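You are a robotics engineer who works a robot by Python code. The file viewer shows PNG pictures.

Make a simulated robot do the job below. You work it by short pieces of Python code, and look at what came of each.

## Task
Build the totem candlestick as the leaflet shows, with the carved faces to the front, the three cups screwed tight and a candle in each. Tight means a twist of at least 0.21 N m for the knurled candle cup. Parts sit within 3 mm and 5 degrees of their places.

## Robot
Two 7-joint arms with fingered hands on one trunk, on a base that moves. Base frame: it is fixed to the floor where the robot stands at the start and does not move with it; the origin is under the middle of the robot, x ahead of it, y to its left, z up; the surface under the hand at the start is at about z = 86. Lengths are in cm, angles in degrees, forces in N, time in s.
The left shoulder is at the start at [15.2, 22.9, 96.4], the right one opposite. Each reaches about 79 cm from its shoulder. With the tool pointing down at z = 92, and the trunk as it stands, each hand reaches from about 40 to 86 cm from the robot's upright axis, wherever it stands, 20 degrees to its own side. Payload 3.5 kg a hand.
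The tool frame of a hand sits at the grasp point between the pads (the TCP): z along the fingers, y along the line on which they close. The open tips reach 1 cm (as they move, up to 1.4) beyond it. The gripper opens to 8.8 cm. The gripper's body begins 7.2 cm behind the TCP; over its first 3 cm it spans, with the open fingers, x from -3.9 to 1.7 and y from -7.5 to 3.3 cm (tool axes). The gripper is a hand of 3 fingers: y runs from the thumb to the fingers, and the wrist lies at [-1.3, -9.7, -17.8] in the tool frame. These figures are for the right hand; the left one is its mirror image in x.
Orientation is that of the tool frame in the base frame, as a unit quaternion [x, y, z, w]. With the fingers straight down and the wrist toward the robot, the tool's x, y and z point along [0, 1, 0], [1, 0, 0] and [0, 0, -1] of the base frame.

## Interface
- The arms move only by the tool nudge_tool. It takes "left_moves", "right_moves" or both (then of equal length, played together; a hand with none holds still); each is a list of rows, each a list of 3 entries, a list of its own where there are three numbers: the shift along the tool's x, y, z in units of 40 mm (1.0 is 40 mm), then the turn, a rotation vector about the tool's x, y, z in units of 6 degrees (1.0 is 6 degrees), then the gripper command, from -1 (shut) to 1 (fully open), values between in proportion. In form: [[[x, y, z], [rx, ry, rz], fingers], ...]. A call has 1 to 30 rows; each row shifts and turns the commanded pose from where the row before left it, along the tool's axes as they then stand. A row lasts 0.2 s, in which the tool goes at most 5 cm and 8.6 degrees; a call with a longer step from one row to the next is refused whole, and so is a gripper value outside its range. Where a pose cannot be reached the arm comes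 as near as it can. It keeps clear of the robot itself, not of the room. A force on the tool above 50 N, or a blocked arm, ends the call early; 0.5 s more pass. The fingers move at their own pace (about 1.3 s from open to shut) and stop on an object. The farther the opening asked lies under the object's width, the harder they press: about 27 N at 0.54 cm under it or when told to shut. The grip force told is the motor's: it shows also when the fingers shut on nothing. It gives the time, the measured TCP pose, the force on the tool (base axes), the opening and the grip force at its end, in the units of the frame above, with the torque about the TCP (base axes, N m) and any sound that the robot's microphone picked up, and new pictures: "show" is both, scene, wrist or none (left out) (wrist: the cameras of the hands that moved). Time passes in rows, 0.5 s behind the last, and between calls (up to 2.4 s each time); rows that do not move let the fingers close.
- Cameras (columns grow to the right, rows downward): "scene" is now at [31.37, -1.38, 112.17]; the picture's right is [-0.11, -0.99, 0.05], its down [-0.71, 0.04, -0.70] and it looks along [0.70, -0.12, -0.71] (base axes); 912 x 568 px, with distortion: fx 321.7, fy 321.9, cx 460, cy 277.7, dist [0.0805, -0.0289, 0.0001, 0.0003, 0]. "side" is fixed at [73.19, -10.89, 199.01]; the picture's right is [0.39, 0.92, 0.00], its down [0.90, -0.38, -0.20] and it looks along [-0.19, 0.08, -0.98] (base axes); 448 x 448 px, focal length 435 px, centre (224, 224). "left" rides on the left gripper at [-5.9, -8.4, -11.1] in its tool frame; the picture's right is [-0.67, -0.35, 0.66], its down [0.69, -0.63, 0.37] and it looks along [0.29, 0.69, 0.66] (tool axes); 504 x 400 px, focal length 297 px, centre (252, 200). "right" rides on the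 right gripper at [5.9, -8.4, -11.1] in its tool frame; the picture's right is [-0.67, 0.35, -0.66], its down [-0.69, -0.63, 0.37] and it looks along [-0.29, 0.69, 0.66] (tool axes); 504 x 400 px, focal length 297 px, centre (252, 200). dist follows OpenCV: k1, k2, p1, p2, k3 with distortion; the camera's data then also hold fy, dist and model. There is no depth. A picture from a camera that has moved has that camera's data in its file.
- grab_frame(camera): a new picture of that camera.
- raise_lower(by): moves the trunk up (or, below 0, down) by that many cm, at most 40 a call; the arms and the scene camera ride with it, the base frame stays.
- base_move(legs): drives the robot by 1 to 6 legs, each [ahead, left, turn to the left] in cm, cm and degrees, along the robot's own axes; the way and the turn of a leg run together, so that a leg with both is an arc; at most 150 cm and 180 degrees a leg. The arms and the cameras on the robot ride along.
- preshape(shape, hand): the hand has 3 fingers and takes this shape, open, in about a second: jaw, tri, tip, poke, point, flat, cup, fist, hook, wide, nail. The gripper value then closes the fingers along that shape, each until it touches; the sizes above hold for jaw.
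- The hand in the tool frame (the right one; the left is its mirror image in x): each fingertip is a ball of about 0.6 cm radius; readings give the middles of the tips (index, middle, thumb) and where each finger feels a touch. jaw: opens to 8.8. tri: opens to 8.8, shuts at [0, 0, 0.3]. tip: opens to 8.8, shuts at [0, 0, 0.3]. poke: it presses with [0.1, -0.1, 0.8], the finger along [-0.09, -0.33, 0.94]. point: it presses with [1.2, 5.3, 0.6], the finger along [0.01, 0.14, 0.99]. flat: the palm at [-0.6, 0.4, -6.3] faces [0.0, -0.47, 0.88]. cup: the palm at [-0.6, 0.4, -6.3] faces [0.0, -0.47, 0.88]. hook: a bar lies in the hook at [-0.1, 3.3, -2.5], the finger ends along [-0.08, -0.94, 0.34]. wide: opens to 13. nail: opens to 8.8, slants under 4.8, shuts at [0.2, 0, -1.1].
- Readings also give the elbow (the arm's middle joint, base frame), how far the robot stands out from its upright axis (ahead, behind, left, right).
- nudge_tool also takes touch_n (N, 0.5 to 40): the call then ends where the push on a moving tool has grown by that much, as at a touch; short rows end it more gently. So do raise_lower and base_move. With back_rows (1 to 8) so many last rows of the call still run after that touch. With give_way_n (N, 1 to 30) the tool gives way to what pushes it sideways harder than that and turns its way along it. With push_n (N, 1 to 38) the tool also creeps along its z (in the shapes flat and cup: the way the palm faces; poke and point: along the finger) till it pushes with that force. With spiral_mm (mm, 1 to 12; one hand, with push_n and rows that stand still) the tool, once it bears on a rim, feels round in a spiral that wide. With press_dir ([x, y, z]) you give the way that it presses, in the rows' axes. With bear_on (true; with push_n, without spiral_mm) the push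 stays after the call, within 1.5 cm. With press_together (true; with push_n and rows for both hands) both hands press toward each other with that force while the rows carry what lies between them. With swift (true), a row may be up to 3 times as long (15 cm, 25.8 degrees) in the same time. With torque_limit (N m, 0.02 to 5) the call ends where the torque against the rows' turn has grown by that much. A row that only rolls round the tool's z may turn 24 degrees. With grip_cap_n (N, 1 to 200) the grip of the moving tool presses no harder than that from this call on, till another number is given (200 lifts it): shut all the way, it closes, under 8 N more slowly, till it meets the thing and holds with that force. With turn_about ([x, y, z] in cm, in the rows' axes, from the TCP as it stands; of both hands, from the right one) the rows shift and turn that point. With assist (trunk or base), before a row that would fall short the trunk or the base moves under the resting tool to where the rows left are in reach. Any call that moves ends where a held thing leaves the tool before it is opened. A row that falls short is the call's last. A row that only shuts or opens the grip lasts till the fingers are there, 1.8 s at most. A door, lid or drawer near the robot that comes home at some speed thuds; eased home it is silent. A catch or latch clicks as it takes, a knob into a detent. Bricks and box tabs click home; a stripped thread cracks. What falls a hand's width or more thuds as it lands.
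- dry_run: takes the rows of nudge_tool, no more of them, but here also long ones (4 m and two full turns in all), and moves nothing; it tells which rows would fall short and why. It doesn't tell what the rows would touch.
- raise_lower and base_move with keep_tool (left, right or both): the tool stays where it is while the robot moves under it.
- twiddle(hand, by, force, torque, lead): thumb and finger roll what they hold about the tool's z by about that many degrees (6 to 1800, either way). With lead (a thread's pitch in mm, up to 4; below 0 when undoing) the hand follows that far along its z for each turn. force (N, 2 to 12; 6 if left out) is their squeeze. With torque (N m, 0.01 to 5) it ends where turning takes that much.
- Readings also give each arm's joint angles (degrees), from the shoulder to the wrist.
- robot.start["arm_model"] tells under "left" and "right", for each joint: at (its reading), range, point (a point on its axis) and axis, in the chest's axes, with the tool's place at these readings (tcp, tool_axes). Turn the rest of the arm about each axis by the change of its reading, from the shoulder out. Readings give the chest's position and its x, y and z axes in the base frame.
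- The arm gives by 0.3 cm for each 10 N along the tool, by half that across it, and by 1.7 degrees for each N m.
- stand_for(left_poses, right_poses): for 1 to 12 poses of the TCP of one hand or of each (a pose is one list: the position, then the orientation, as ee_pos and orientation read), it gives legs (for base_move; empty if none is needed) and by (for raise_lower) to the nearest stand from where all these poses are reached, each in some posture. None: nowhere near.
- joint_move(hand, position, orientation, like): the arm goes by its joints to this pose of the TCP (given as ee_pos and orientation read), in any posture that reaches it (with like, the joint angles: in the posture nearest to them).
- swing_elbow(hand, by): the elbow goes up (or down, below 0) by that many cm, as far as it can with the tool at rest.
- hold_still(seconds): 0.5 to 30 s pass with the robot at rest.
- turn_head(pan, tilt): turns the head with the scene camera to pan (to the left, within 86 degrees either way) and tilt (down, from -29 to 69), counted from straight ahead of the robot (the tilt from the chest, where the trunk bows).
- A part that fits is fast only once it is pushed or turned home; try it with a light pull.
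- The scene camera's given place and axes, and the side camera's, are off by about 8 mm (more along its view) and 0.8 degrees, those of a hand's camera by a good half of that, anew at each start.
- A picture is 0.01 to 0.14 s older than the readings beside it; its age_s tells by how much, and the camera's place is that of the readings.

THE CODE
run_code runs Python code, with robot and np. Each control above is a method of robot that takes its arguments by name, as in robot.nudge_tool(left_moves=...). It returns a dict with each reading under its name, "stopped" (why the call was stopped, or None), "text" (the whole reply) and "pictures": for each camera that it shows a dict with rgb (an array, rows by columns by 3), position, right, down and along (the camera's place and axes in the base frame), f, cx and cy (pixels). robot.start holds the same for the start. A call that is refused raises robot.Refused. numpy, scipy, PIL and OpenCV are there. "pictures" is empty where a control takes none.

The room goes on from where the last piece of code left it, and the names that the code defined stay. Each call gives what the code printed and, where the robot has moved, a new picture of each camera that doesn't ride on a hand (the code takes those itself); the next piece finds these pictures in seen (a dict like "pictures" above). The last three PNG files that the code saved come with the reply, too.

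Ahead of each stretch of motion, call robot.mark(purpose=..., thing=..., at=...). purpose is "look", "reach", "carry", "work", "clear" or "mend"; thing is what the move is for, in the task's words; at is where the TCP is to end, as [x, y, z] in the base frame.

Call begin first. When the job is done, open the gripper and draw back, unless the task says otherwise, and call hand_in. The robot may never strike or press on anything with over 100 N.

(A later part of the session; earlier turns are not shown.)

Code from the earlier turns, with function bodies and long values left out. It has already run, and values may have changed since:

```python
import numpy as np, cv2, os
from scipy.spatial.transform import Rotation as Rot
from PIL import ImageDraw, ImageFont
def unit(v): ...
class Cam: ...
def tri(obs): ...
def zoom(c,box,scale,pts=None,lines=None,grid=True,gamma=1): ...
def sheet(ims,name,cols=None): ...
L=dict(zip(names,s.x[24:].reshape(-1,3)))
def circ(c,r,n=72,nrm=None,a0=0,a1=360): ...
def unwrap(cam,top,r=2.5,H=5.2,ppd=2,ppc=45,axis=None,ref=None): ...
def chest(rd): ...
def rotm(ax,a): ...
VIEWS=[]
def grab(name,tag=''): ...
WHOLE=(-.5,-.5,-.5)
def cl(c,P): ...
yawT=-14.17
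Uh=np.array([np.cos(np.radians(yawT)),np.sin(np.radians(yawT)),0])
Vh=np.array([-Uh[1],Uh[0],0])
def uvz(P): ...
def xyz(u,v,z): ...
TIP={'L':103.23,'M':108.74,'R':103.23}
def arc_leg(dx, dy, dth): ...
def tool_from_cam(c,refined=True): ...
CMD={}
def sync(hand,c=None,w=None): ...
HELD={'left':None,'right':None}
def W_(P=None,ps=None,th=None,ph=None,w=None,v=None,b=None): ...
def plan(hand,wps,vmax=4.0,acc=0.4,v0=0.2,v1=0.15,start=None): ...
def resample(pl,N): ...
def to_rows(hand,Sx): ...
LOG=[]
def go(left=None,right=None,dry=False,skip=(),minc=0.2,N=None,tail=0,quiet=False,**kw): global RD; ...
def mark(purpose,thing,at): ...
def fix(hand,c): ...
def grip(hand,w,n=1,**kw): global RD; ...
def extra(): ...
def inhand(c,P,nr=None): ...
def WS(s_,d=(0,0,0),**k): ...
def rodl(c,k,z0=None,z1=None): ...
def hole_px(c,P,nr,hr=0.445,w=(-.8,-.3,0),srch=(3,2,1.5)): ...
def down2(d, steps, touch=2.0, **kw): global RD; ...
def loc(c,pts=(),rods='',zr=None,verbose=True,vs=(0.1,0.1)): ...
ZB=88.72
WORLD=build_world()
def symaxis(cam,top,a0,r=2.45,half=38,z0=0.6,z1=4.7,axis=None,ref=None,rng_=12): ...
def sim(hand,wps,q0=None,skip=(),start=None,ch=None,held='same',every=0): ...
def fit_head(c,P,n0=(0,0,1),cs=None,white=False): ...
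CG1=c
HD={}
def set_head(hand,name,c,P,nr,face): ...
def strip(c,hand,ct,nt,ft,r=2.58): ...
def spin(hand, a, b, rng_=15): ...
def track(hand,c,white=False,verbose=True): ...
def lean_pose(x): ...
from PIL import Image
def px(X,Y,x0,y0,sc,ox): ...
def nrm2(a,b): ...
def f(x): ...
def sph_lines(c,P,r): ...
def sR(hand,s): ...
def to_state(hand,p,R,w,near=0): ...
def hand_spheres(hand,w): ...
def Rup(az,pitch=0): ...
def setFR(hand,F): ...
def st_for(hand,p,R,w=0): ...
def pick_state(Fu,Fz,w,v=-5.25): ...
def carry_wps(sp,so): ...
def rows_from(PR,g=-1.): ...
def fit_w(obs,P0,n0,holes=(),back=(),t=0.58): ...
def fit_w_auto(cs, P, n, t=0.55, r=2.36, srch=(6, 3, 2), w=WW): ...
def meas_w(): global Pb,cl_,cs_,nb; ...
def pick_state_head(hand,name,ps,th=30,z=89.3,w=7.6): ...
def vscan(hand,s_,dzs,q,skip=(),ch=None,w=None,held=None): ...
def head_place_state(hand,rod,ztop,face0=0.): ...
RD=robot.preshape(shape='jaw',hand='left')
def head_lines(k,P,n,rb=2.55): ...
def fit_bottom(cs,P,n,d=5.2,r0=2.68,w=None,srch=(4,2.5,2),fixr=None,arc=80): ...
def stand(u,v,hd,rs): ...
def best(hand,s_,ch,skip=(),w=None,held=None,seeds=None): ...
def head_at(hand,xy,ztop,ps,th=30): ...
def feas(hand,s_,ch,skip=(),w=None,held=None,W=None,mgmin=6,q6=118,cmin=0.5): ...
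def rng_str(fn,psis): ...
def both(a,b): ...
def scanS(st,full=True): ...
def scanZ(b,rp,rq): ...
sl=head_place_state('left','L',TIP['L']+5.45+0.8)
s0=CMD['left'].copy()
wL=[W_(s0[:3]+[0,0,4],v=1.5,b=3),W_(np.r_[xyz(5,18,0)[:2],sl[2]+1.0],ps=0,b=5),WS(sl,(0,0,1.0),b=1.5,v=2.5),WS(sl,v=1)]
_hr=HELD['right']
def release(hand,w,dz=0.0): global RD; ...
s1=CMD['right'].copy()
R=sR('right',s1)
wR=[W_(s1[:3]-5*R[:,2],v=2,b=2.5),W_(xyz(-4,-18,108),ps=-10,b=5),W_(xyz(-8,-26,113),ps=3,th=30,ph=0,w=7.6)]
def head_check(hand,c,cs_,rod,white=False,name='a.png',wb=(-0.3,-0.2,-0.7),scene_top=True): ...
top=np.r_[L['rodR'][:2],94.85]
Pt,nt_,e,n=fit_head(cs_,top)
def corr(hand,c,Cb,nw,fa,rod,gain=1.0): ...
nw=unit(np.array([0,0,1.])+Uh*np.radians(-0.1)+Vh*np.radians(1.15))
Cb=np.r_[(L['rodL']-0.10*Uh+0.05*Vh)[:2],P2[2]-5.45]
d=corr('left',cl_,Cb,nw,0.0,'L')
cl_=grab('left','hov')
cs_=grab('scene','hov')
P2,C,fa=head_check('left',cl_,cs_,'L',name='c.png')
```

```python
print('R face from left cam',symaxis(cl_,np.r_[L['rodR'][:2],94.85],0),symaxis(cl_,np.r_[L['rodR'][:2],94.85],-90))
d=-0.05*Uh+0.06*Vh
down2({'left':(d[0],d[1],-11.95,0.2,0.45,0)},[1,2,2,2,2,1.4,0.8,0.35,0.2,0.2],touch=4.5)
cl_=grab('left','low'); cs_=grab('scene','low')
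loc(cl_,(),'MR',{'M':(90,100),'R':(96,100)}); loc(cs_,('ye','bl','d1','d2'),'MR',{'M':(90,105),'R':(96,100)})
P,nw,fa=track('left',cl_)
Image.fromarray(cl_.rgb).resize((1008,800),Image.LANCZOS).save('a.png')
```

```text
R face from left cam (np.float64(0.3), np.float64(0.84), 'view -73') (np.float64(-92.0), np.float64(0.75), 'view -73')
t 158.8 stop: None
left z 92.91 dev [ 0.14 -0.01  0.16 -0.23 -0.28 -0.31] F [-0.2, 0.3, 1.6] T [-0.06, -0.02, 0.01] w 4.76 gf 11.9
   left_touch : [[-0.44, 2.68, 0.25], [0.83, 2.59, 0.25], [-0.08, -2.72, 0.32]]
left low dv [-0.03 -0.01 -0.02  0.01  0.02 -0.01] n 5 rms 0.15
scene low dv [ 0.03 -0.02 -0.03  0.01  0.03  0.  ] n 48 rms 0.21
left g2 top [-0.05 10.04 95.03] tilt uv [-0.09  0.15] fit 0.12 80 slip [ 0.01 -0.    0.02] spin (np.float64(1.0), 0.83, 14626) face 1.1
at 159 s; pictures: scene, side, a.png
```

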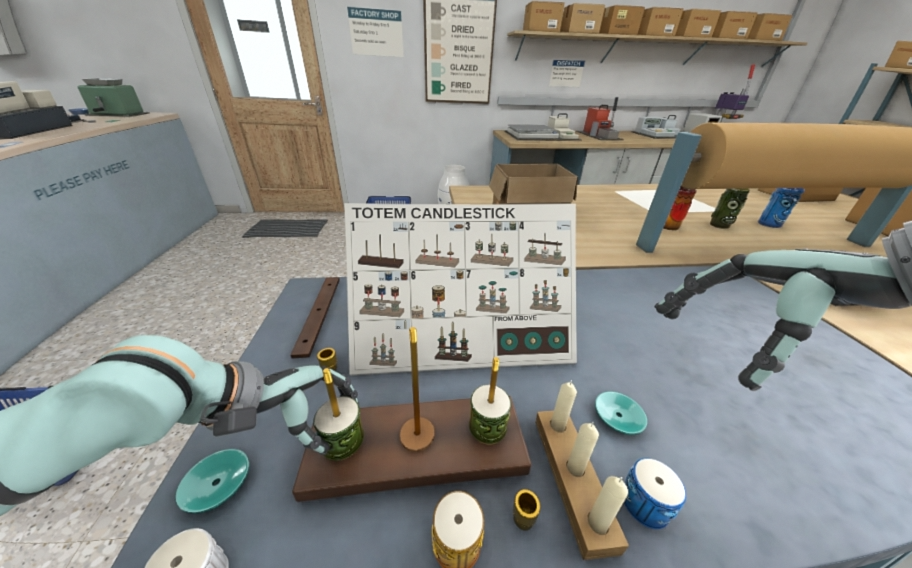

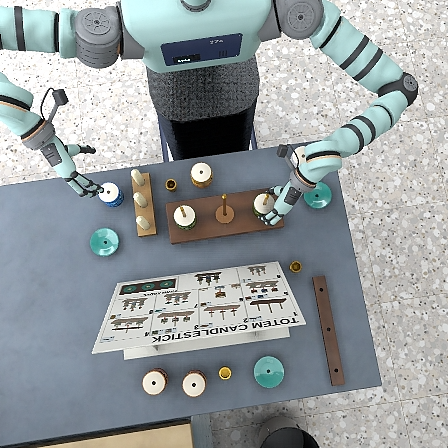

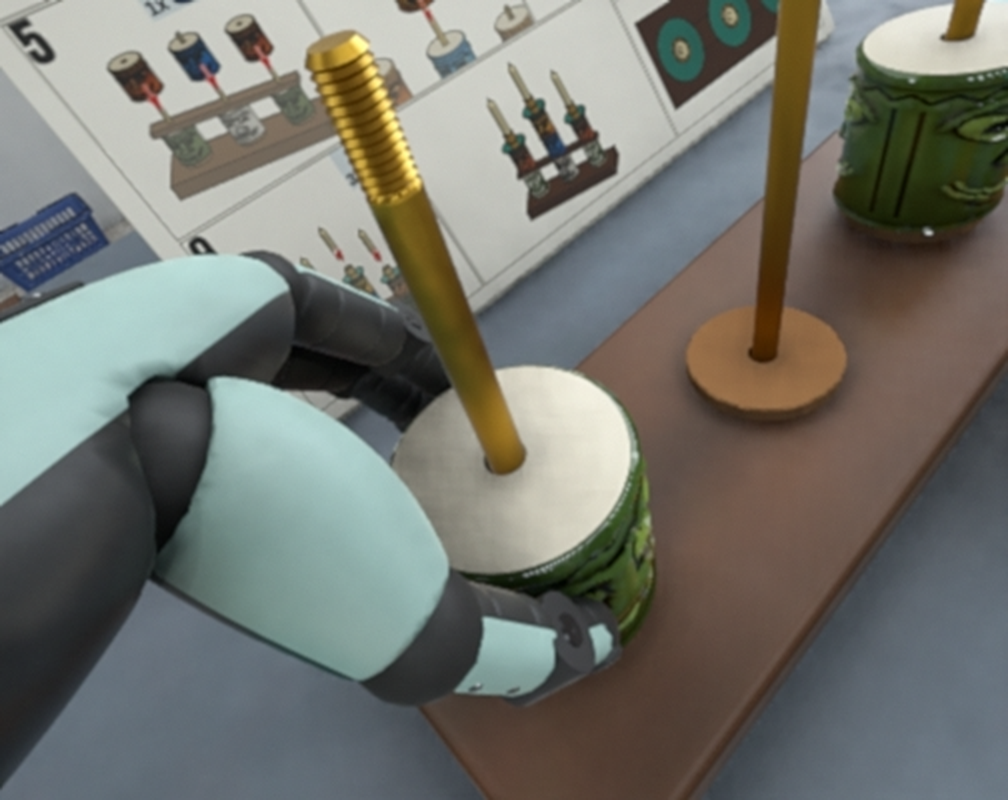

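```python
print(type(CG1), len(VIEWS))
V=VIEWS if isinstance(VIEWS,list) else list(VIEWS.values())
o=[]
for i,c in enumerate(V):
    a=c.R[:,2]; az=np.degrees(np.arctan2(a@Vh,a@Uh)); el=np.degrees(np.arcsin(a[2]))
    if c.name!='side' and (az>25 or az<-100): o.append((i,c.name,c.tag,round(az),round(el)))
print(o)
c=CG1 if hasattr(CG1,'rgb') else list(CG1.values())[0]
print(c.name,uvz(c.p),c.R[:,2])
def floor_grid(c,sc=2):
    im=Image.fromarray(c.rgb).resize((int(c.rgb.shape[1]*sc),int(c.rgb.shape[0]*sc)),Image.LANCZOS); d=ImageDraw.Draw(im)
    for u in range(-150,151,25):
        for v in range(-50,201,25):
            X=xyz(u,v,0); dd=X-c.p
            if dd@c.R[:,2]>0.45*np.linalg.norm(dd):
                x,y=c.proj(X)*sc; d.ellipse([x-2,y-2,x+2,y+2],fill=(255,0,0)); d.text((x+3,y-5),'%d,%d'%(u,v),fill=(200,0,0))
    return im
floor_grid(c).save('b.png'); floor_grid(grab('side'),2).save('c.png')
```

```text
<class 'Cam'> 118
[(2, 'left', 'start', 37, -42), (5, 'left', 'raised', 37, -42), (14, 'right', 'w23', 32, -46), (17, 'right', 'w23b', 32, -45), (18, 'right', 'touch', 32, -45), (19, 'right', 'w2 gripped', 31, -45), (21, 'right', 'nail', 32, -45), (28, 'right', 'w2 gripped', 32, -46), (30, 'right', 'lift', 31, -46), (61, 'right', 'g1 hover', 74, -46), (62, 'right', 'g1 pre', 75, -46), (63, 'right', 'g1 gripped', 74, -46), (65, 'right', 'g1 lifted', 75, -46), (85, 'left', 'pre', 37, -65), (87, 'left', 'pre', 37, -65), (89, 'left', 'pre', 37, -65), (91, 'left', 'lift', 37, -65), (93, 'left', 'hover', -143, -48), (96, 'left', 'hover', -143, -48), (99, 'left', 'low', -143, -48)]
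right [-15.62  -1.02 107.88] [ 0.35  0.61 -0.72]
at 159 s; pictures: b.png, c.png
```

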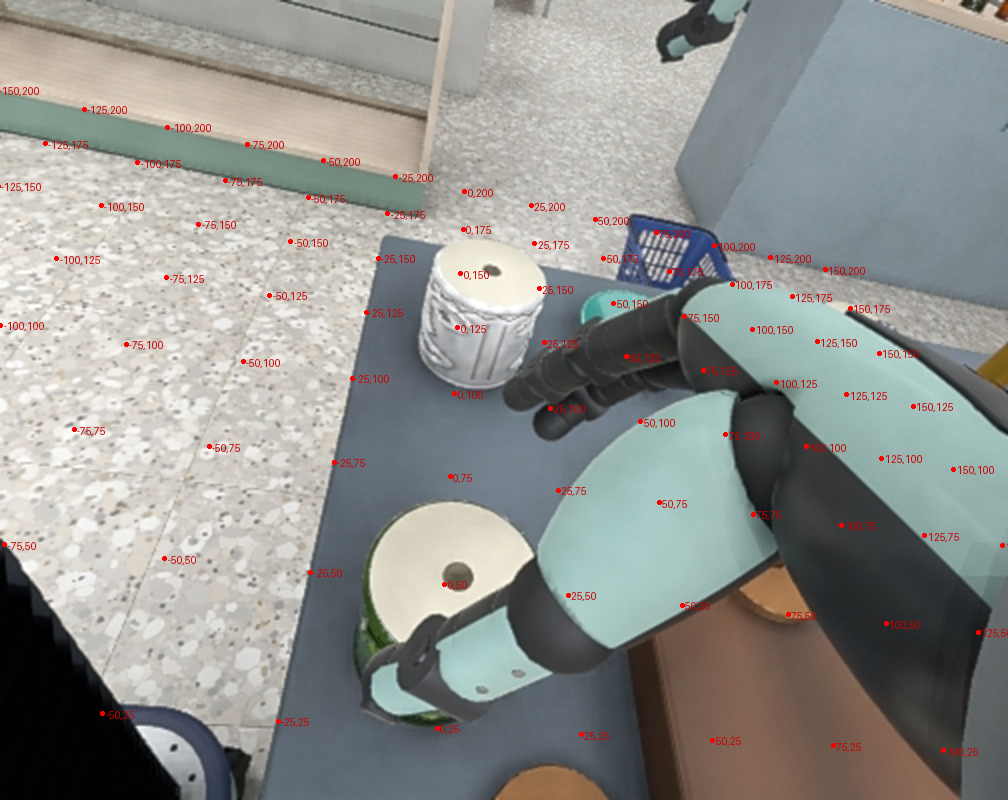

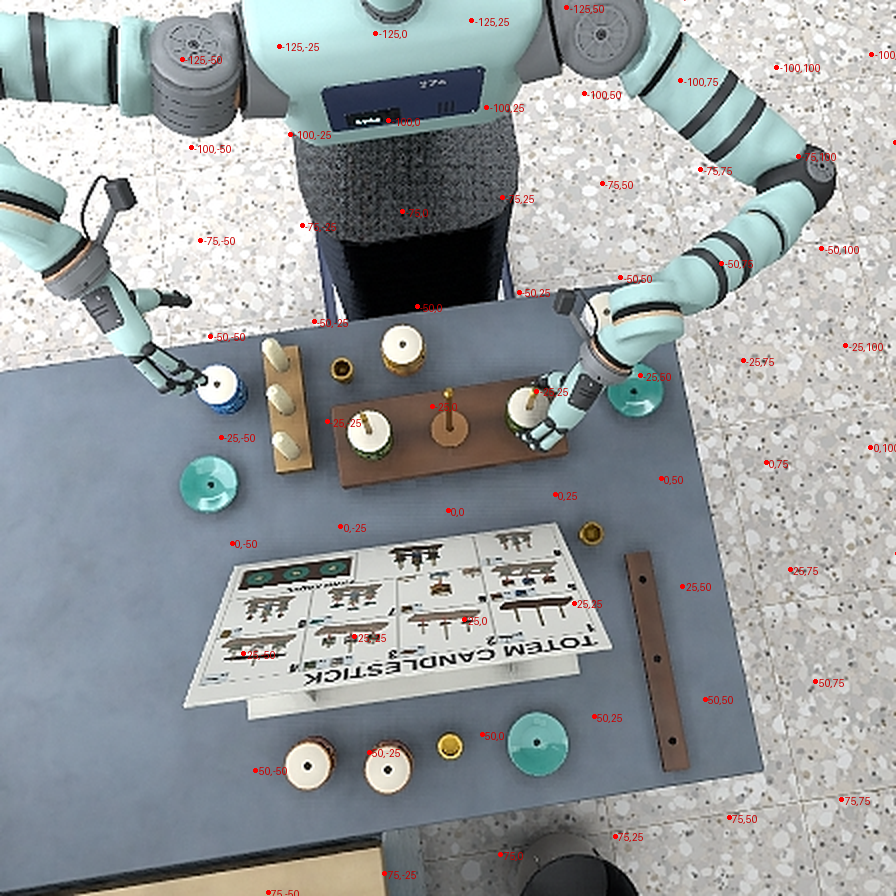

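```python
WORLD['hL']=('cyl',L['rodL'][:2].copy(),2.75,ZB,95.0); WORLD['hR']=('cyl',L['rodR'][:2].copy(),2.75,ZB,95.0)
_h=HELD['left']; HELD['left']=None
s1=CMD['left'].copy(); s1[6]=7.0; R=sR('left',s1); sw=pick_state_head('left','wh',-70)
wL=[W_(s1[:3]-5*R[:,2],v=2,b=2.5),W_(xyz(-2,19,100),ps=-32,b=4),W_(sw[:3]+[0,0,6],ps=-55,th=30,ph=0,w=7.6)]
q,s_=sim('left',wL,start=s1,skip=('table',))
Sx=resample(plan('left',wL,start=s1),12); print(robot.dry_run(left_moves=to_rows('left',Sx))['text'])
def base_uvh(rd=None):
    b=(rd or RD)['robot x, y, heading']; return np.r_[uvz(np.r_[b[:2],0])[:2],b[2]-yawT]
def legs_to(pts,cur=None):
    cur=base_uvh() if cur is None else np.array(cur,float); o=[]
    for t in pts:
        t=np.array(t,float); a=np.radians(cur[2]); d=t[:2]-cur[:2]; o.append(arc_leg(d[0]*np.cos(a)+d[1]*np.sin(a),-d[0]*np.sin(a)+d[1]*np.cos(a),t[2]-cur[2])); cur=t
    return o
print(base_uvh(),legs_to([(-48,30,-20)]))
HELD['left']=_h
```

```text
left 8 [(0.6, 'hL', 14, 0), (2.0, 'rodL', 19, 0), (2.6, 'wL', 20, 0), (3.2, 'wh', 20, 8)] ik 0.0 margin 19 j5 [ 32.  82. -14. 120. 145. -79.  14.] elbow [-32.  53. 107.]
every row is in reach
left fingertips at the last pose, as now bent (base frame): [[46.0, 20.0, 95.7], [47.1, 20.6, 95.0], [44.1, 26.0, 95.5]]
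[-48.7    0.16   0.27] [[-4.449591214757633, 29.677558056823095, -20.27]]
at 159 s; pictures: scene, side
```

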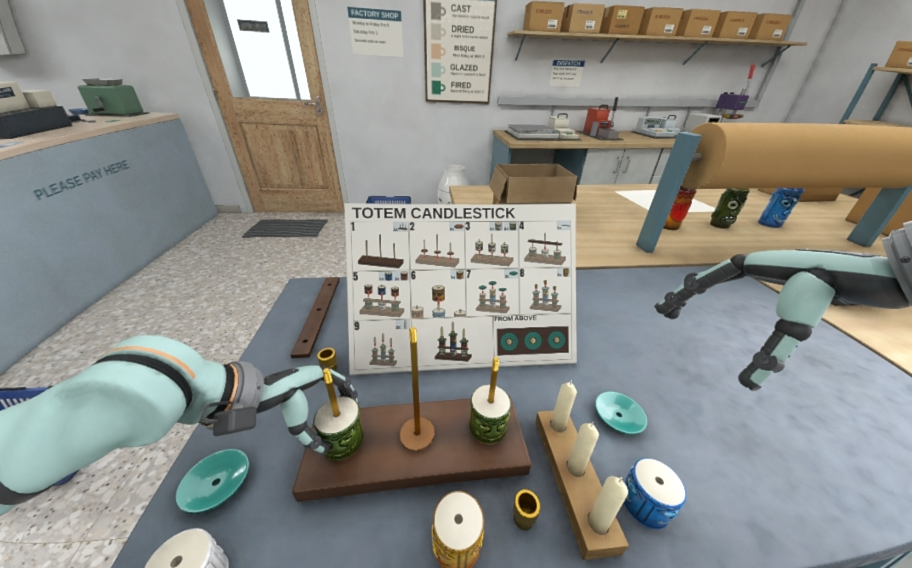

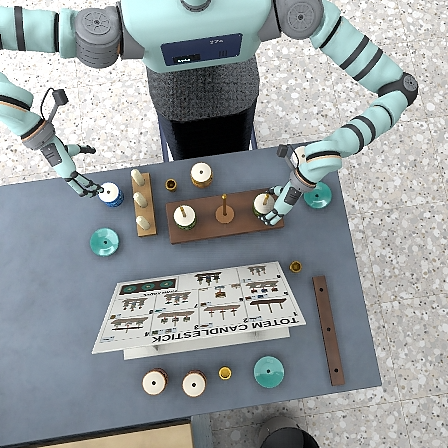

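```python
mark('clear','green head',sw[:3]+[0,0,6])
release('left',7.0)
mark('reach','white head',sw[:3])
go(left=wL,skip=('table',))
cs_=grab('scene','two green'); loc(cs_,('ye','bl','d2'),'LMR',{'L':(96,100),'M':(90,105),'R':(96,100)})
for rod in 'LR': print(rod,symaxis(cs_,np.r_[L['rod'+rod][:2],94.95],0))
def drive(pts,**kw):
    global RD
    b0=np.array(RD['robot x, y, heading']); RD=robot.base_move(legs=legs_to(pts),**kw); LOG.append(RD['text'])
    print('t',RD['clock'],'stop',RD['stopped'],'base',base_uvh(),'stands out',RD['stands out'])
    for h_ in ('left','right'):
        s0=CMD[h_].copy()
        if kw.get('keep_tool') not in (h_,'both'): CMD[h_][3]+=RD['robot x, y, heading'][2]-b0[2]
        sync(h_); print(h_,uvz(CMD[h_][:3]),CMD[h_][3:],RD[h_+'_joint angles'])
    extra()
drive([(-48,30,-20)],keep_tool='left')
cl_=grab('left','wh'); cs_=grab('scene','F3')
Image.fromarray(cl_.rgb).resize((1008,800),Image.LANCZOS).save('a.png')
```

```text
left released t 159.9 None w 7.13 F [-0.5, -0.5, -0.1] []
left rows 8 clear [(0.6, 'hL', 14, 0), (3.2, 'wh', 20, 8)] ik 0.0 q [ 32.  82. -14. 120. 145. -79.  14.]
left t 161.9 uvz [-11.57  22.63  95.73] ang [-55.    29.63  -0.34] w 7.72 gf 0.1 dev [ 0.17 -0.    0.08 -0.   -0.37 -0.34] F [-0.6, -0.2, 0.2] T [0.0, 0.02, 0.01] q [31.1, 81.7, -12.0, 120.5, 144.5, -80.4, 15.1]
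   left joints allow a turn about the tool's z of : [30.0, -150.0]
scene two green dv [ 0.02 -0.01 -0.01 -0.01  0.03 -0.  ] n 48 rms 0.23
L (np.float64(0.4), np.float64(0.52), 'view 22')
R (np.float64(2.9), np.float64(0.68), 'view -18')
t 168.4 stop None base [-48.07  30.18 -20.23] stands out [47.1, 24.6, 53.2, 59.6]
left [-11.6   22.76  95.73] [-55.19  29.73   0.36   7.6 ] [58.1, 63.2, -38.3, 138.4, 94.8, -71.8, 78.0]
right [-19.08  -8.63 112.92] [-17.3   29.85   0.15   7.6 ] [103.3, 118.0, -66.9, 129.1, 135.9, -63.1, 63.0]
at 168 s; pictures: scene, side, a.png
```

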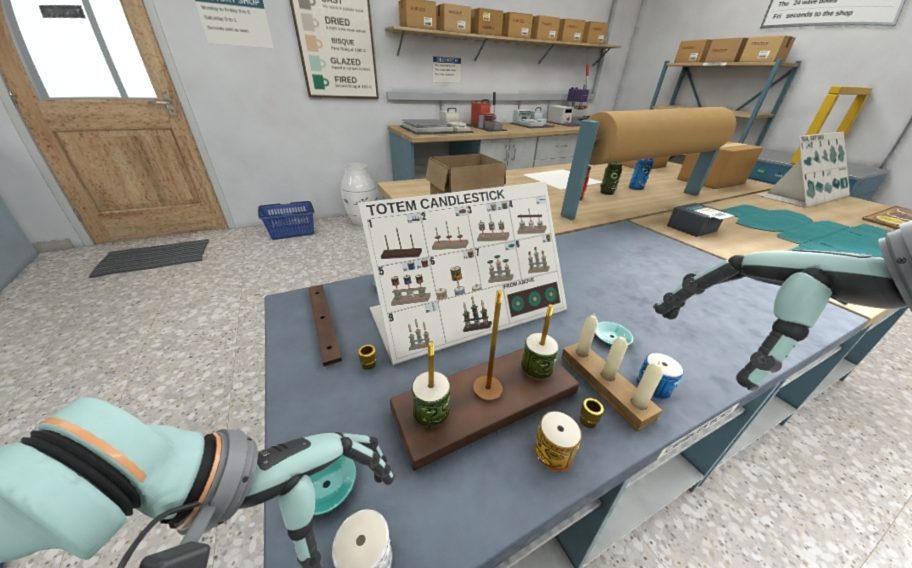

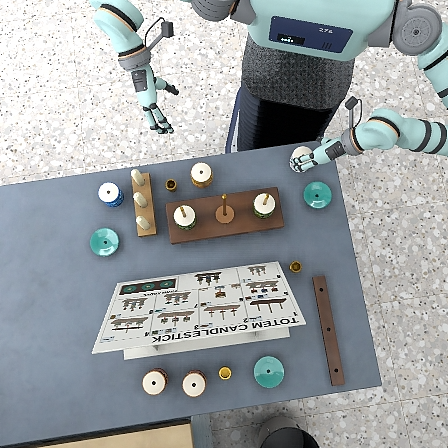

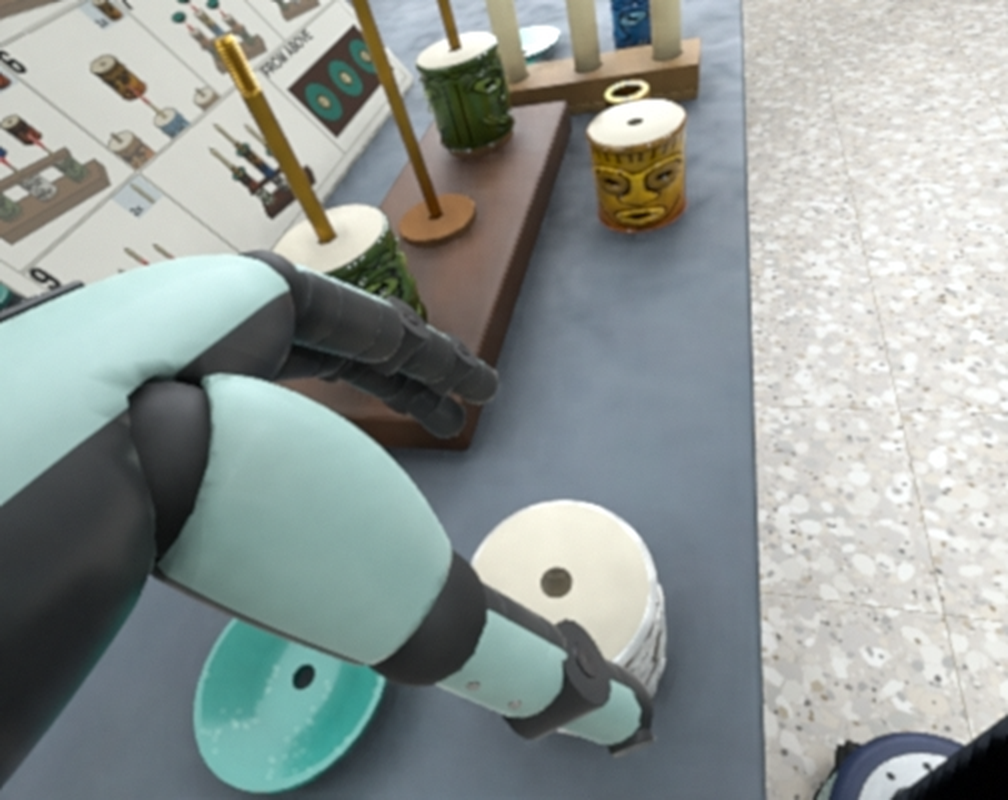

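```python
loc(cs_,('ye','bl','d2','bar0','bar1','bar2'),'LMR',{'L':(96,100),'M':(90,105),'R':(96,100)}); loc(cl_,('ye','d1'),'LM',{'L':(96,100),'M':(90,100)})
for rod in 'LR': print(rod,symaxis(cs_,np.r_[L['rod'+rod][:2],94.95],0),symaxis(cs_,np.r_[L['rod'+rod][:2],94.95],-90))
print('R from left',symaxis(cl_,np.r_[L['rodR'][:2],94.95],-90),'ye',symaxis(cl_,L['ye'],-85),symaxis(cs_,L['ye'],5),symaxis(cs_,L['ye'],-85))
Pw,nw,e,n=fit_head(cl_,L['wh'],white=True); h=hole_px(cl_,L['wh'],[0,0,1],w=WHOLE); print(uvz(Pw),np.degrees(nw[:2]),e,n,uvz(cl_.onz(h[0],91.6)),uvz(L['wh']))
ch=chest(RD); q=np.array(RD['left_joint angles'])
for ps in (-60,-65,-70,-75):
    s_=pick_state_head('left','wh',ps); o,q1=vscan('left',s_,(4,0),q,('wh','table')); print('wh pick',ps,o)
    s2=s_.copy(); s2[:2]+=L['rodM'][:2]-L['wh'][:2]; s2[3]-=11.7; s2[2]+=3.35; print('   top',vscan('left',s2,(20,),q1,('table',),w=5.5)[0]); print('   low',vscan('left',s2,(20,15,10,5,0),q1,('table','wM'),w=7)[0])
```

```text
scene F3 dv [-0.02  0.01 -0.01  0.    0.04 -0.01] n 50 rms 0.18
left wh dv [ 0.02 -0.03  0.02  0.05  0.09  0.07] n 17 rms 0.51
L (np.float64(5.1), np.float64(0.58), 'view -22') (np.float64(-96.3), np.float64(0.78), 'view -22')
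R (np.float64(6.9), np.float64(0.23), 'view -48') (np.float64(-84.7), np.float64(0.48), 'view -48')
R from left (np.float64(-93.2), np.float64(0.73), 'view -68') ye (np.float64(-86.5), np.float64(0.89), 'view -83') (np.float64(16.5), np.float64(0.86), 'view -56') (np.float64(-87.5), np.float64(0.36), 'view -56')
[-11.79  22.5   91.49] [-0.82  2.74] 0.15 68 [-11.82  22.56  91.6 ] [-11.82  22.56  91.6 ]
wh pick -60 e0.0 mg9(j4) q[49, 58, -41, 133, 89, -67, 63] elb[-8, 64, 99] [(4.6, 'd1', 24), (4.7, 'base', 22), (9.1, 'hL', 23)]
   top e0.0 mg37(j5) q[105, 21, -43, 52, 127, -92, 40] elb[-5, 36, 116] [(4.3, 'rodM', 20), (11.0, 'rodR', 20), (11.3, 'rodL', 0)]
   low e0.0 mg37(j5) q[83, 19, -48, 62, 110, -75, 28] elb[-5, 38, 103] [(1.8, 'rodL', 36), (2.0, 'rodM', 19), (2.1, 'hL', 4)]
wh pick -65 e0.0 mg11(j4) q[49, 58, -41, 131, 95, -67, 55] elb[-8, 64, 99] [(4.6, 'base', 23), (4.9, 'd1', 25), (9.0, 'hL', 24)]
   top e0.0 mg32(j5) q[107, 19, -44, 45, 132, -95, 33] elb[-5, 35, 116] [(4.3, 'rodM', 20), (10.9, 'rodR', 20), (11.2, 'rodL', 0)]
   low e0.0 mg32(j5) q[84, 17, -48, 57, 116, -78, 21] elb[-5, 37, 104] [(2.0, 'rodL', 36), (2.0, 'rodM', 19), (2.1, 'hL', 3)]
wh pick -70 e0.0 mg14(j4) q[51, 57, -42, 128, 101, -68, 48] elb[-8, 63, 99] [(4.6, 'base', 23), (5.2, 'd1', 25), (8.9, 'hL', 25)]
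   top e0.0 mg26(j5) q[110, 16, -44, 37, 137, -100, 26] elb[-6, 33, 117] [(4.3, 'rodM', 20), (10.8, 'rodR', 20), (11.2, 'rodL', 0)]
   low e0.0 mg26(j5) q[87, 15, -48, 50, 122, -81, 14] elb[-5, 36, 105] [(1.9, 'rodL', 35), (2.0, 'rodM', 19), (2.1, 'hL', 3)]
wh pick -75 e0.0 mg17(j4) q[52, 56, -42, 125, 106, -70, 42] elb[-7, 63, 99] [(4.6, 'base', 23), (5.5, 'd1', 25), (8.7, 'hL', 26)]
   top e0.0 mg21(j5) q[114, 12, -44, 24, 143, -106, 19] elb[-8, 31, 119] [(4.3, 'rodM', 20), (10.7, 'rodR', 20), (11.1, 'rodL', 0)]
   low e0.0 mg21(j5) q[89, 13, -49, 43, 128, -86, 7] elb[-6, 34, 106] [(1.9, 'rodL', 35), (2.0, 'rodM', 19), (2.1, 'hL', 3)]
at 168 s; pictures: none, as the robot has not moved
```

```python
V=VIEWS if isinstance(VIEWS,list) else list(VIEWS.values())
cA=[c for c in V if c.name=='scene' and c.tag=='two green'][0]; cB=cs_
for rod in 'LR':
    top=np.r_[L['rod'+rod][:2],94.95]
    tA=cA.onz(cA.proj(fit_head(cA,top)[0]),94.95); tB=cB.onz(cB.proj(fit_head(cB,top)[0]),94.95); print(rod,uvz(tA),uvz(tB),uvz(tri([(cA,cA.proj(tA)),(cB,cB.proj(tB))])))
    for r in (2.35,2.45,2.55,2.65,2.75):
        print('  r',r,[(float(a[0]),float(a[1]),a[2]) for a in (symaxis(cA,tA,0,r=r),symaxis(cB,tB,0,r=r))])
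ims=[]
for c in (cA,cB):
    for rod in 'LR':
        top=np.r_[L['rod'+rod][:2],94.95]; I,ok=unwrap(c,top,r=2.6,H=5.4,ppd=4,ppc=80,ref=-Uh); I=(255*(np.clip(I,0,255)/255)**0.6).astype(np.uint8); im=Image.fromarray(I[:,720-280:720+280]); ImageDraw.Draw(im).line([(280,0),(280,500)],fill=(255,0,0)); ims.append(im)
sheet(ims,'b.png',2)
```

```text
L [ 0.04 10.02 94.95] [ 0.04 10.01 94.95] [ 0.02 10.01 94.98]
  r 2.35 [(-0.3, 0.38, 'view 22'), (7.2, 0.43, 'view -22')]
  r 2.45 [(0.6, 0.54, 'view 22'), (5.9, 0.52, 'view -22')]
  r 2.55 [(1.4, 0.69, 'view 22'), (4.6, 0.58, 'view -22')]
  r 2.65 [(2.3, 0.77, 'view 22'), (3.4, 0.61, 'view -22')]
  r 2.75 [(3.1, 0.79, 'view 22'), (2.5, 0.63, 'view -22')]
R [  0.11 -10.02  94.95] [  0.1  -10.04  94.95] [  0.07 -10.01  94.99]
  r 2.35 [(4.3, 0.52, 'view -18'), (0.7, 0.36, 'view -48')]
  r 2.45 [(3.3, 0.63, 'view -18'), (7.4, 0.18, 'view -48')]
  r 2.55 [(2.4, 0.73, 'view -18'), (5.8, 0.28, 'view -48')]
  r 2.65 [(1.5, 0.77, 'view -18'), (3.1, 0.3, 'view -48')]
  r 2.75 [(0.7, 0.77, 'view -18'), (0.6, 0.31, 'view -48')]
at 168 s; pictures: b.png
```

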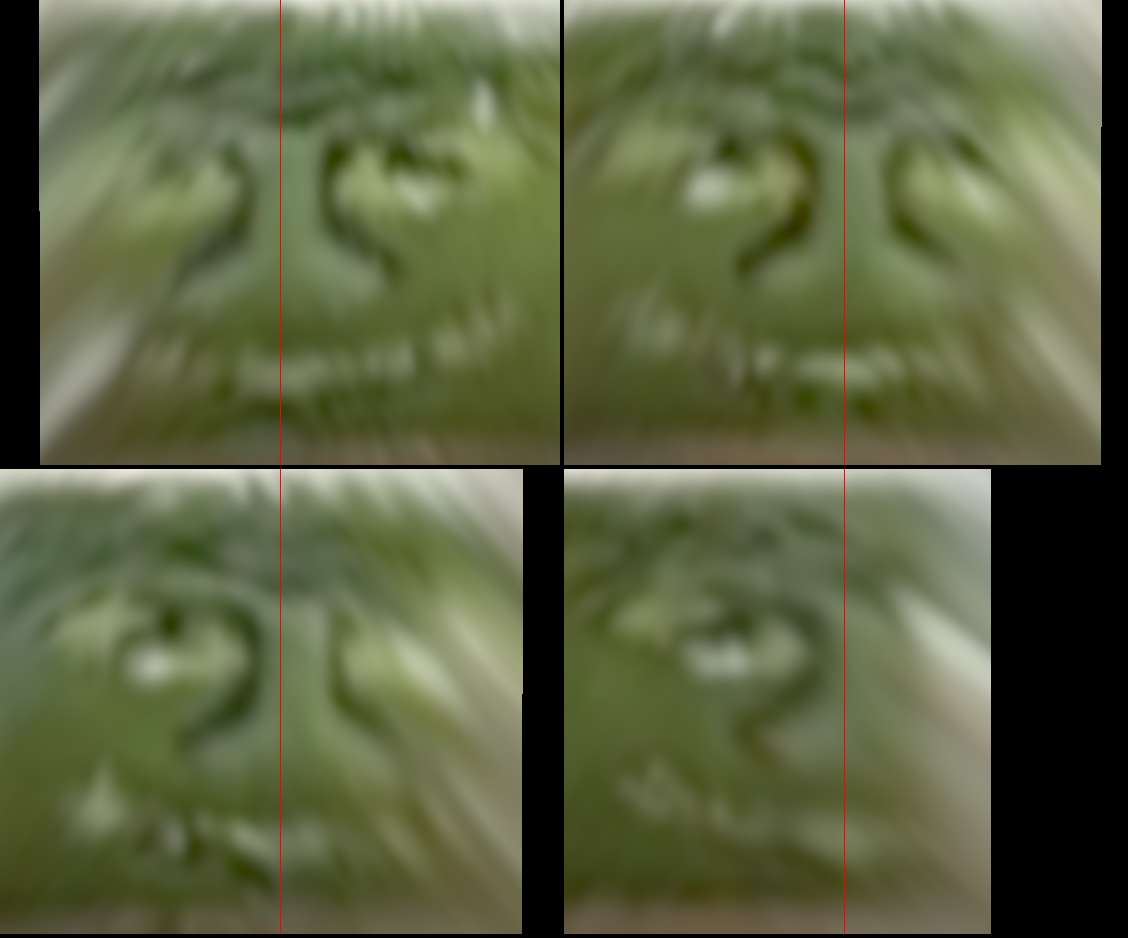

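```python
def face_views(top,a_face,views,rf=2.7,rs=2.58,maxoff=32,minc=0.45,maxd=60):
    o=[]
    for c in views:
        if c.name=='side': continue
        v=c.p-top; d=np.linalg.norm(v)
        if d>maxd or -v@c.R[:,2]<0.5*d: continue
        uv=c.proj(top-[0,0,3]); H,W=c.rgb.shape[:2]
        if not(15<uv[0]<W-15 and 15<uv[1]<H-15): continue
        va=np.degrees(np.arctan2(np.cross(-Uh,v)[2],-Uh@v)); k=int(np.round((va-a_face)/90)); a0=a_face+90*k
        if abs(va-a0)>maxoff: continue
        r=symaxis(c,top,a0,r=rs if k%2 else rf)
        if r[1]>minc: o.append((c.name,c.tag,'side' if k%2 else 'face','off %d'%(va-a0),'d %d el %d'%(d,np.degrees(np.arcsin(v[2]/d))),float(r[1]),round(float(r[0]-90*k),1)))
    for x in o: print('  ',x)
    return o
seen_t=set(); VV=[]
for c in V:
    key=(c.name,tuple(np.round(c.p/2)))
    if key not in seen_t: seen_t.add(key); VV.append(c)
print('white'); face_views(L['wh'],11.7,VV)
print('blue'); face_views(L['bl'],41.7,VV)
print('yellow'); _=face_views(L['ye'],94,VV,minc=0.7)
```

```text
white
   ('scene', 'start', 'side', 'off -24', 'd 34 el 36', 0.72, 11.4)
   ('left', 'raised', 'side', 'off -19', 'd 48 el 64', 0.82, 11.3)
   ('right', 'g1 hover', 'side', 'off -20', 'd 28 el 34', 0.73, 11.2)
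   ('right', 'g1 pre', 'side', 'off -20', 'd 26 el 24', 0.65, 13.3)
   ('right', 'g1 lifted', 'side', 'off -20', 'd 27 el 27', 0.64, 13.0)
blue
   ('scene', 'start', 'side', 'off -22', 'd 32 el 38', 0.64, 47.0)
   ('scene', 'raised', 'side', 'off 0', 'd 49 el 54', 0.89, 41.7)
   ('scene', 'F2', 'side', 'off -8', 'd 51 el 50', 0.89, 41.8)
   ('left', 'lean lifted', 'side', 'off -29', 'd 30 el 28', 0.95, 37.6)
yellow
   ('scene', 'start', 'side', 'off -4', 'd 21 el 72', 0.77, 94.9)
   ('scene', 'raised', 'side', 'off 4', 'd 44 el 66', 0.82, 94.8)
   ('scene', 'F2', 'side', 'off -15', 'd 43 el 67', 0.72, 95.1)
   ('left', 'w1 hover', 'face', 'off 8', 'd 25 el 23', 0.87, 94.2)
   ('left', 'dropped', 'face', 'off 12', 'd 28 el 63', 0.73, 94.6)
   ('left', 'w1b hover', 'face', 'off 2', 'd 22 el 21', 0.9, 95.6)
   ('left', 'w1 gripped', 'face', 'off 2', 'd 21 el 11', 0.74, 98.4)
   ('left', 'w1 lifted', 'face', 'off 2', 'd 21 el 14', 0.87, 94.9)
   ('left', 'dropped2', 'face', 'off 14', 'd 25 el 57', 0.72, 95.0)
   ('left', 'hover', 'side', 'off 24', 'd 35 el 47', 0.71, 94.7)
   ('left', 'wh', 'face', 'off 3', 'd 37 el 25', 0.89, 93.8)
at 168 s; pictures: none, as the robot has not moved
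```

```python
fix('left',cl_); sw=pick_state_head('left','wh',-65)
mark('reach','white head',sw[:3])
go(left=[WS(sw,(0,0,3),w=7.6,b=1.5,v=1.5),WS(sw,v=1)],skip=('wh','table'),tail=1)
cl_=grab('left','wh pre'); loc(cl_,('ye',),'LM',{'L':(96,100),'M':(90,96)}); h=hole_px(cl_,L['wh'],[0,0,1],w=WHOLE); Pw=cl_.onz(h[0],91.6); print(uvz(Pw),'in tool',inhand(cl_,Pw-[0,0,2.3]))
ref_wh=cl_
if np.linalg.norm((inhand(cl_,Pw-[0,0,2.3])[0]-[0.1,0,0.35]))<0.45:
    grip('left',0,grip_cap_n=12)
    cl_=grab('left','wh gripped'); loc(cl_,('ye',),'LM',{'L':(96,100),'M':(90,96)})
    Pw,nw,e,n=fit_head(cl_,L['wh'],white=True); h=hole_px(cl_,Pw,[0,0,1],w=WHOLE); print(uvz(Pw),np.degrees(nw[:2]),e,n,uvz(cl_.onz(h[0],91.6)))
sheet([zoom(cl_,(160,150,380,370),4,lines=head_lines(cl_,Pw,nw))],'c.png')
```

```text
left fix [-0.03 -0.02 -0.02  0.13 -0.15  0.1 ]
left rows 7 clear [(4.6, 'base', 23, 6)] ik 0.02 q [ 49.  58. -41. 131.  95. -67.  55.]
left t 170.0 uvz [-11.66  22.48  89.6 ] ang [-65.03  30.02   0.04] w 7.72 gf 0.0 dev [ 0.06 -0.13 -0.05 -0.03  0.02  0.04] F [0.2, 0.5, 0.1] T [0.01, 0.0, -0.02] q [50.2, 58.3, -41.6, 131.5, 94.8, -67.0, 56.3]
   left joints allow a turn about the tool's z of : [100.0, -130.0]
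left wh pre dv [-0.01  0.03  0.07  0.03  0.05  0.03] n 5 rms 0.33
[-11.85  22.61  91.6 ] in tool (array([ 0.13, -0.15,  0.32]), None)
left t 171.7 stop: None pos [45.29, 23.09, 89.61] w 4.83 gf 12.1 F [-0.2, 0.8, 0.1] tips [[-0.52, 2.92, 0.26], [0.91, 2.86, 0.32], [0.0, -3.31, 0.25]]
   left_mean force : [0.03, -0.02, 0.08]
   left_touch : [[-0.43, 2.54, 0.25], [0.75, 2.52, 0.45], [0.06, -2.8, 0.3]]
   right_mean force : [-0.05, 0.08, -0.15]
left wh gripped dv [-0.02  0.05  0.09  0.03  0.05  0.02] n 5 rms 0.42
[-11.86  22.61  91.55] [0.23 0.95] 0.14 81 [-11.87  22.65  91.6 ]
at 172 s; pictures: scene, side, c.png
```

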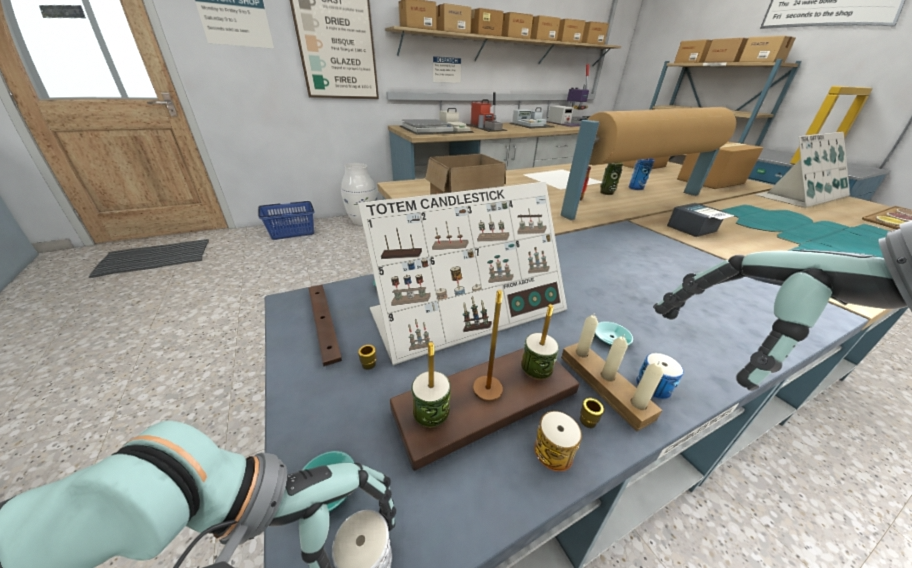

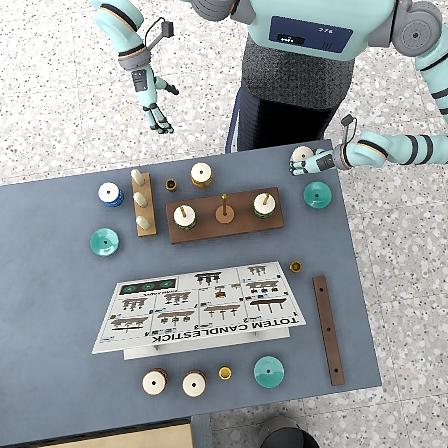

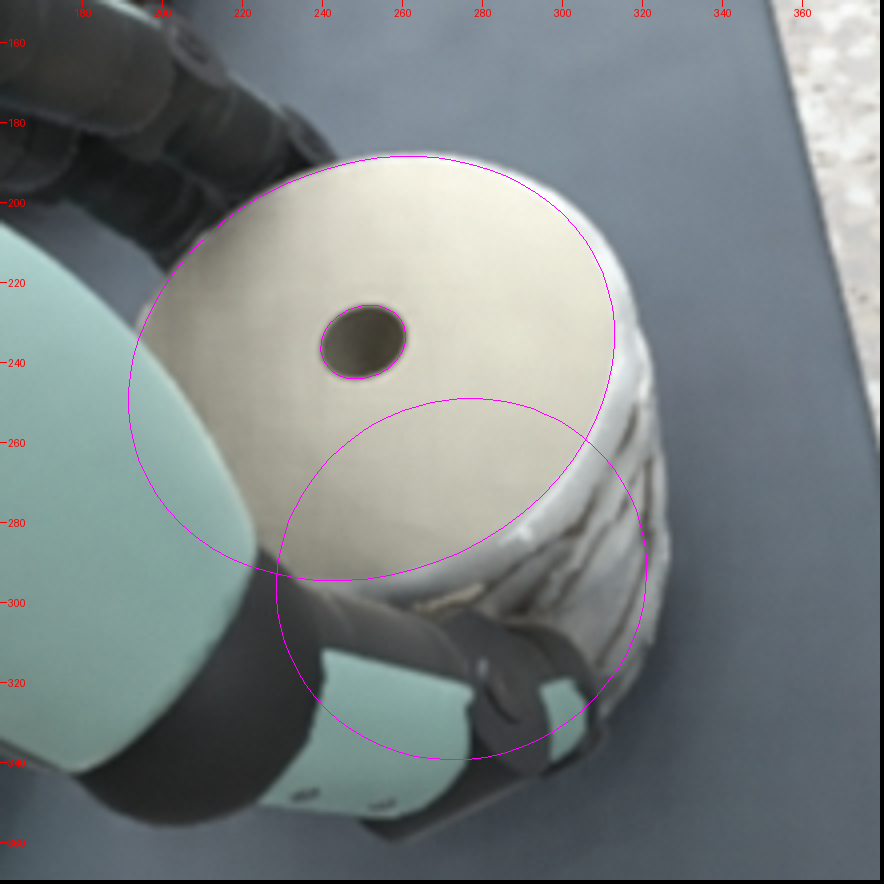

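```python
def take_head(hand,name,cpre,cgrip,face,white=False,top=None):
    top=L[name] if top is None else top
    Pg,ng,e,n=fit_head(cgrip,top,white=white); set_head(hand,name,cgrip,Pg,ng,face); h_=HD[hand]
    Pp,np_,e2,n2=fit_head(cpre,top,white=white); Pp=cpre.onz(cpre.proj(Pp),Pg[2])
    sp=spin(hand,(cpre,)+tuple(inhand(cpre,Pp,np.array([0,0,1.]))),(cgrip,)+tuple(inhand(cgrip,Pg,np.array([0,0,1.]))))
    Ra,Rb=tool_from_cam(cpre)[1],tool_from_cam(cgrip)[1]; dy=np.degrees(Rot.from_matrix(Rb@Ra.T).as_rotvec()[2])
    print(name,'top',uvz(Pg),'fit',e,n,'spin in grip',sp,'hand yaw',round(dy,2))
    if sp[1]>0.45: set_head(hand,name,cgrip,Pg,ng,face+sp[0]+dy)
    WORLD.pop(name,None)
take_head('left','wh',ref_wh,cl_,11.7,True)
HD['left']['ps_place']=-77
sl=head_place_state('left','M',TIP['M']+5.45+0.9); print(uvz(sl[:3]),sl[3:])
s0=CMD['left'].copy()
wL=[W_(s0[:3]+[0,0,5],v=1.5,b=3),W_(np.r_[xyz(-8,14,0)[:2],sl[2]-1],ps=-70,b=6),WS(sl,(0,0,1.2),b=1.5,v=2.5),WS(sl,v=1)]
sim('left',wL,skip=('table',))
Sx=resample(plan('left',wL),14); d=robot.dry_run(left_moves=to_rows('left',Sx))['text']; print(d)
if 'every row is in reach' in d:
    mark('carry','white head',sl[:3]); go(left=wL,skip=('table',),tail=1,N=14)
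    cl_=grab('left','hov'); cs_=grab('scene','hov')
    loc(cl_,('ye','bl'),'MR',{'M':(90,100),'R':(96,100)}); loc(cs_,('ye','bl','d2','bar0','bar1','bar2'),'LMR',{'L':(96,100),'M':(90,105),'R':(96,100)})
    P2,C,fa=head_check('left',cl_,cs_,'M',white=True,wb=None)
```

```text
wh top [-11.86  22.61  91.55] fit 0.14 81 spin in grip (np.float64(-0.25), 0.96, 12563) hand yaw 0.01
[  0.07  -0.1  112.92] [-76.47  30.03   0.08   0.  ]
  left 15 [(1.9, 'rodM', 113, 13), (3.9, 'd1', 105, 0), (5.5, 'base', 23, 0), (6.9, 'rodL', 105, 10)] ik 0.0 margin 12 j4 [107.  19. -44.  45. 131. -95.  33.] elbow [ -6.  35. 116.]
every row is in reach
left fingertips at the last pose, as now bent (base frame): [[50.5, -4.5, 113.0], [51.8, -4.5, 112.3], [51.1, 1.7, 112.8]]
left rows 15 clear [(1.9, 'rodM', 113, 12), (3.9, 'd1', 105, 0), (6.9, 'rodL', 105, 9), (8.7, 'base', 113, 4)] ik 0.02 q [107.  19. -44.  45. 132. -95.  33.]
left t 175.0 uvz [  0.1   -0.21 112.87] ang [-76.44  29.8    0.07] w 4.72 gf 12.0 dev [-0.   -0.11 -0.05  0.03 -0.23 -0.01] F [0.2, -0.1, -1.5] T [0.02, -0.02, 0.0] q [107.0, 19.8, -44.1, 47.9, 131.5, -94.4, 34.3]
   left_touch : [[-0.49, 2.55, 0.32], [0.89, 2.36, 0.38], [-0.2, -2.89, 0.34]]
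   left joints allow a turn about the tool's z of : [20.0, -70.0]
left hov dv [-0.   -0.07  0.03 -0.01  0.03 -0.01] n 8 rms 0.54
scene hov dv [-0.06 -0.03 -0.    0.03  0.02 -0.03] n 39 rms 0.23
left wh top [ -0.02   0.01 114.87] tilt uv [ 2.79 -0.21] fit 0.13 75 slip [ 0.11  0.02 -0.05] spin (np.float64(2.0), 0.85, 12506) face 2.0
  wrist-only bottom off [-0.28  0.03]
  two-view top off [-0.03  0.05] z 114.92448981448052 [4.25 0.88] 0.23 158
  bottom rim off [-0.22 -0.14] 2.978 0.44 48 gap 1.03
at 175 s; pictures: scene, side, a.png
```

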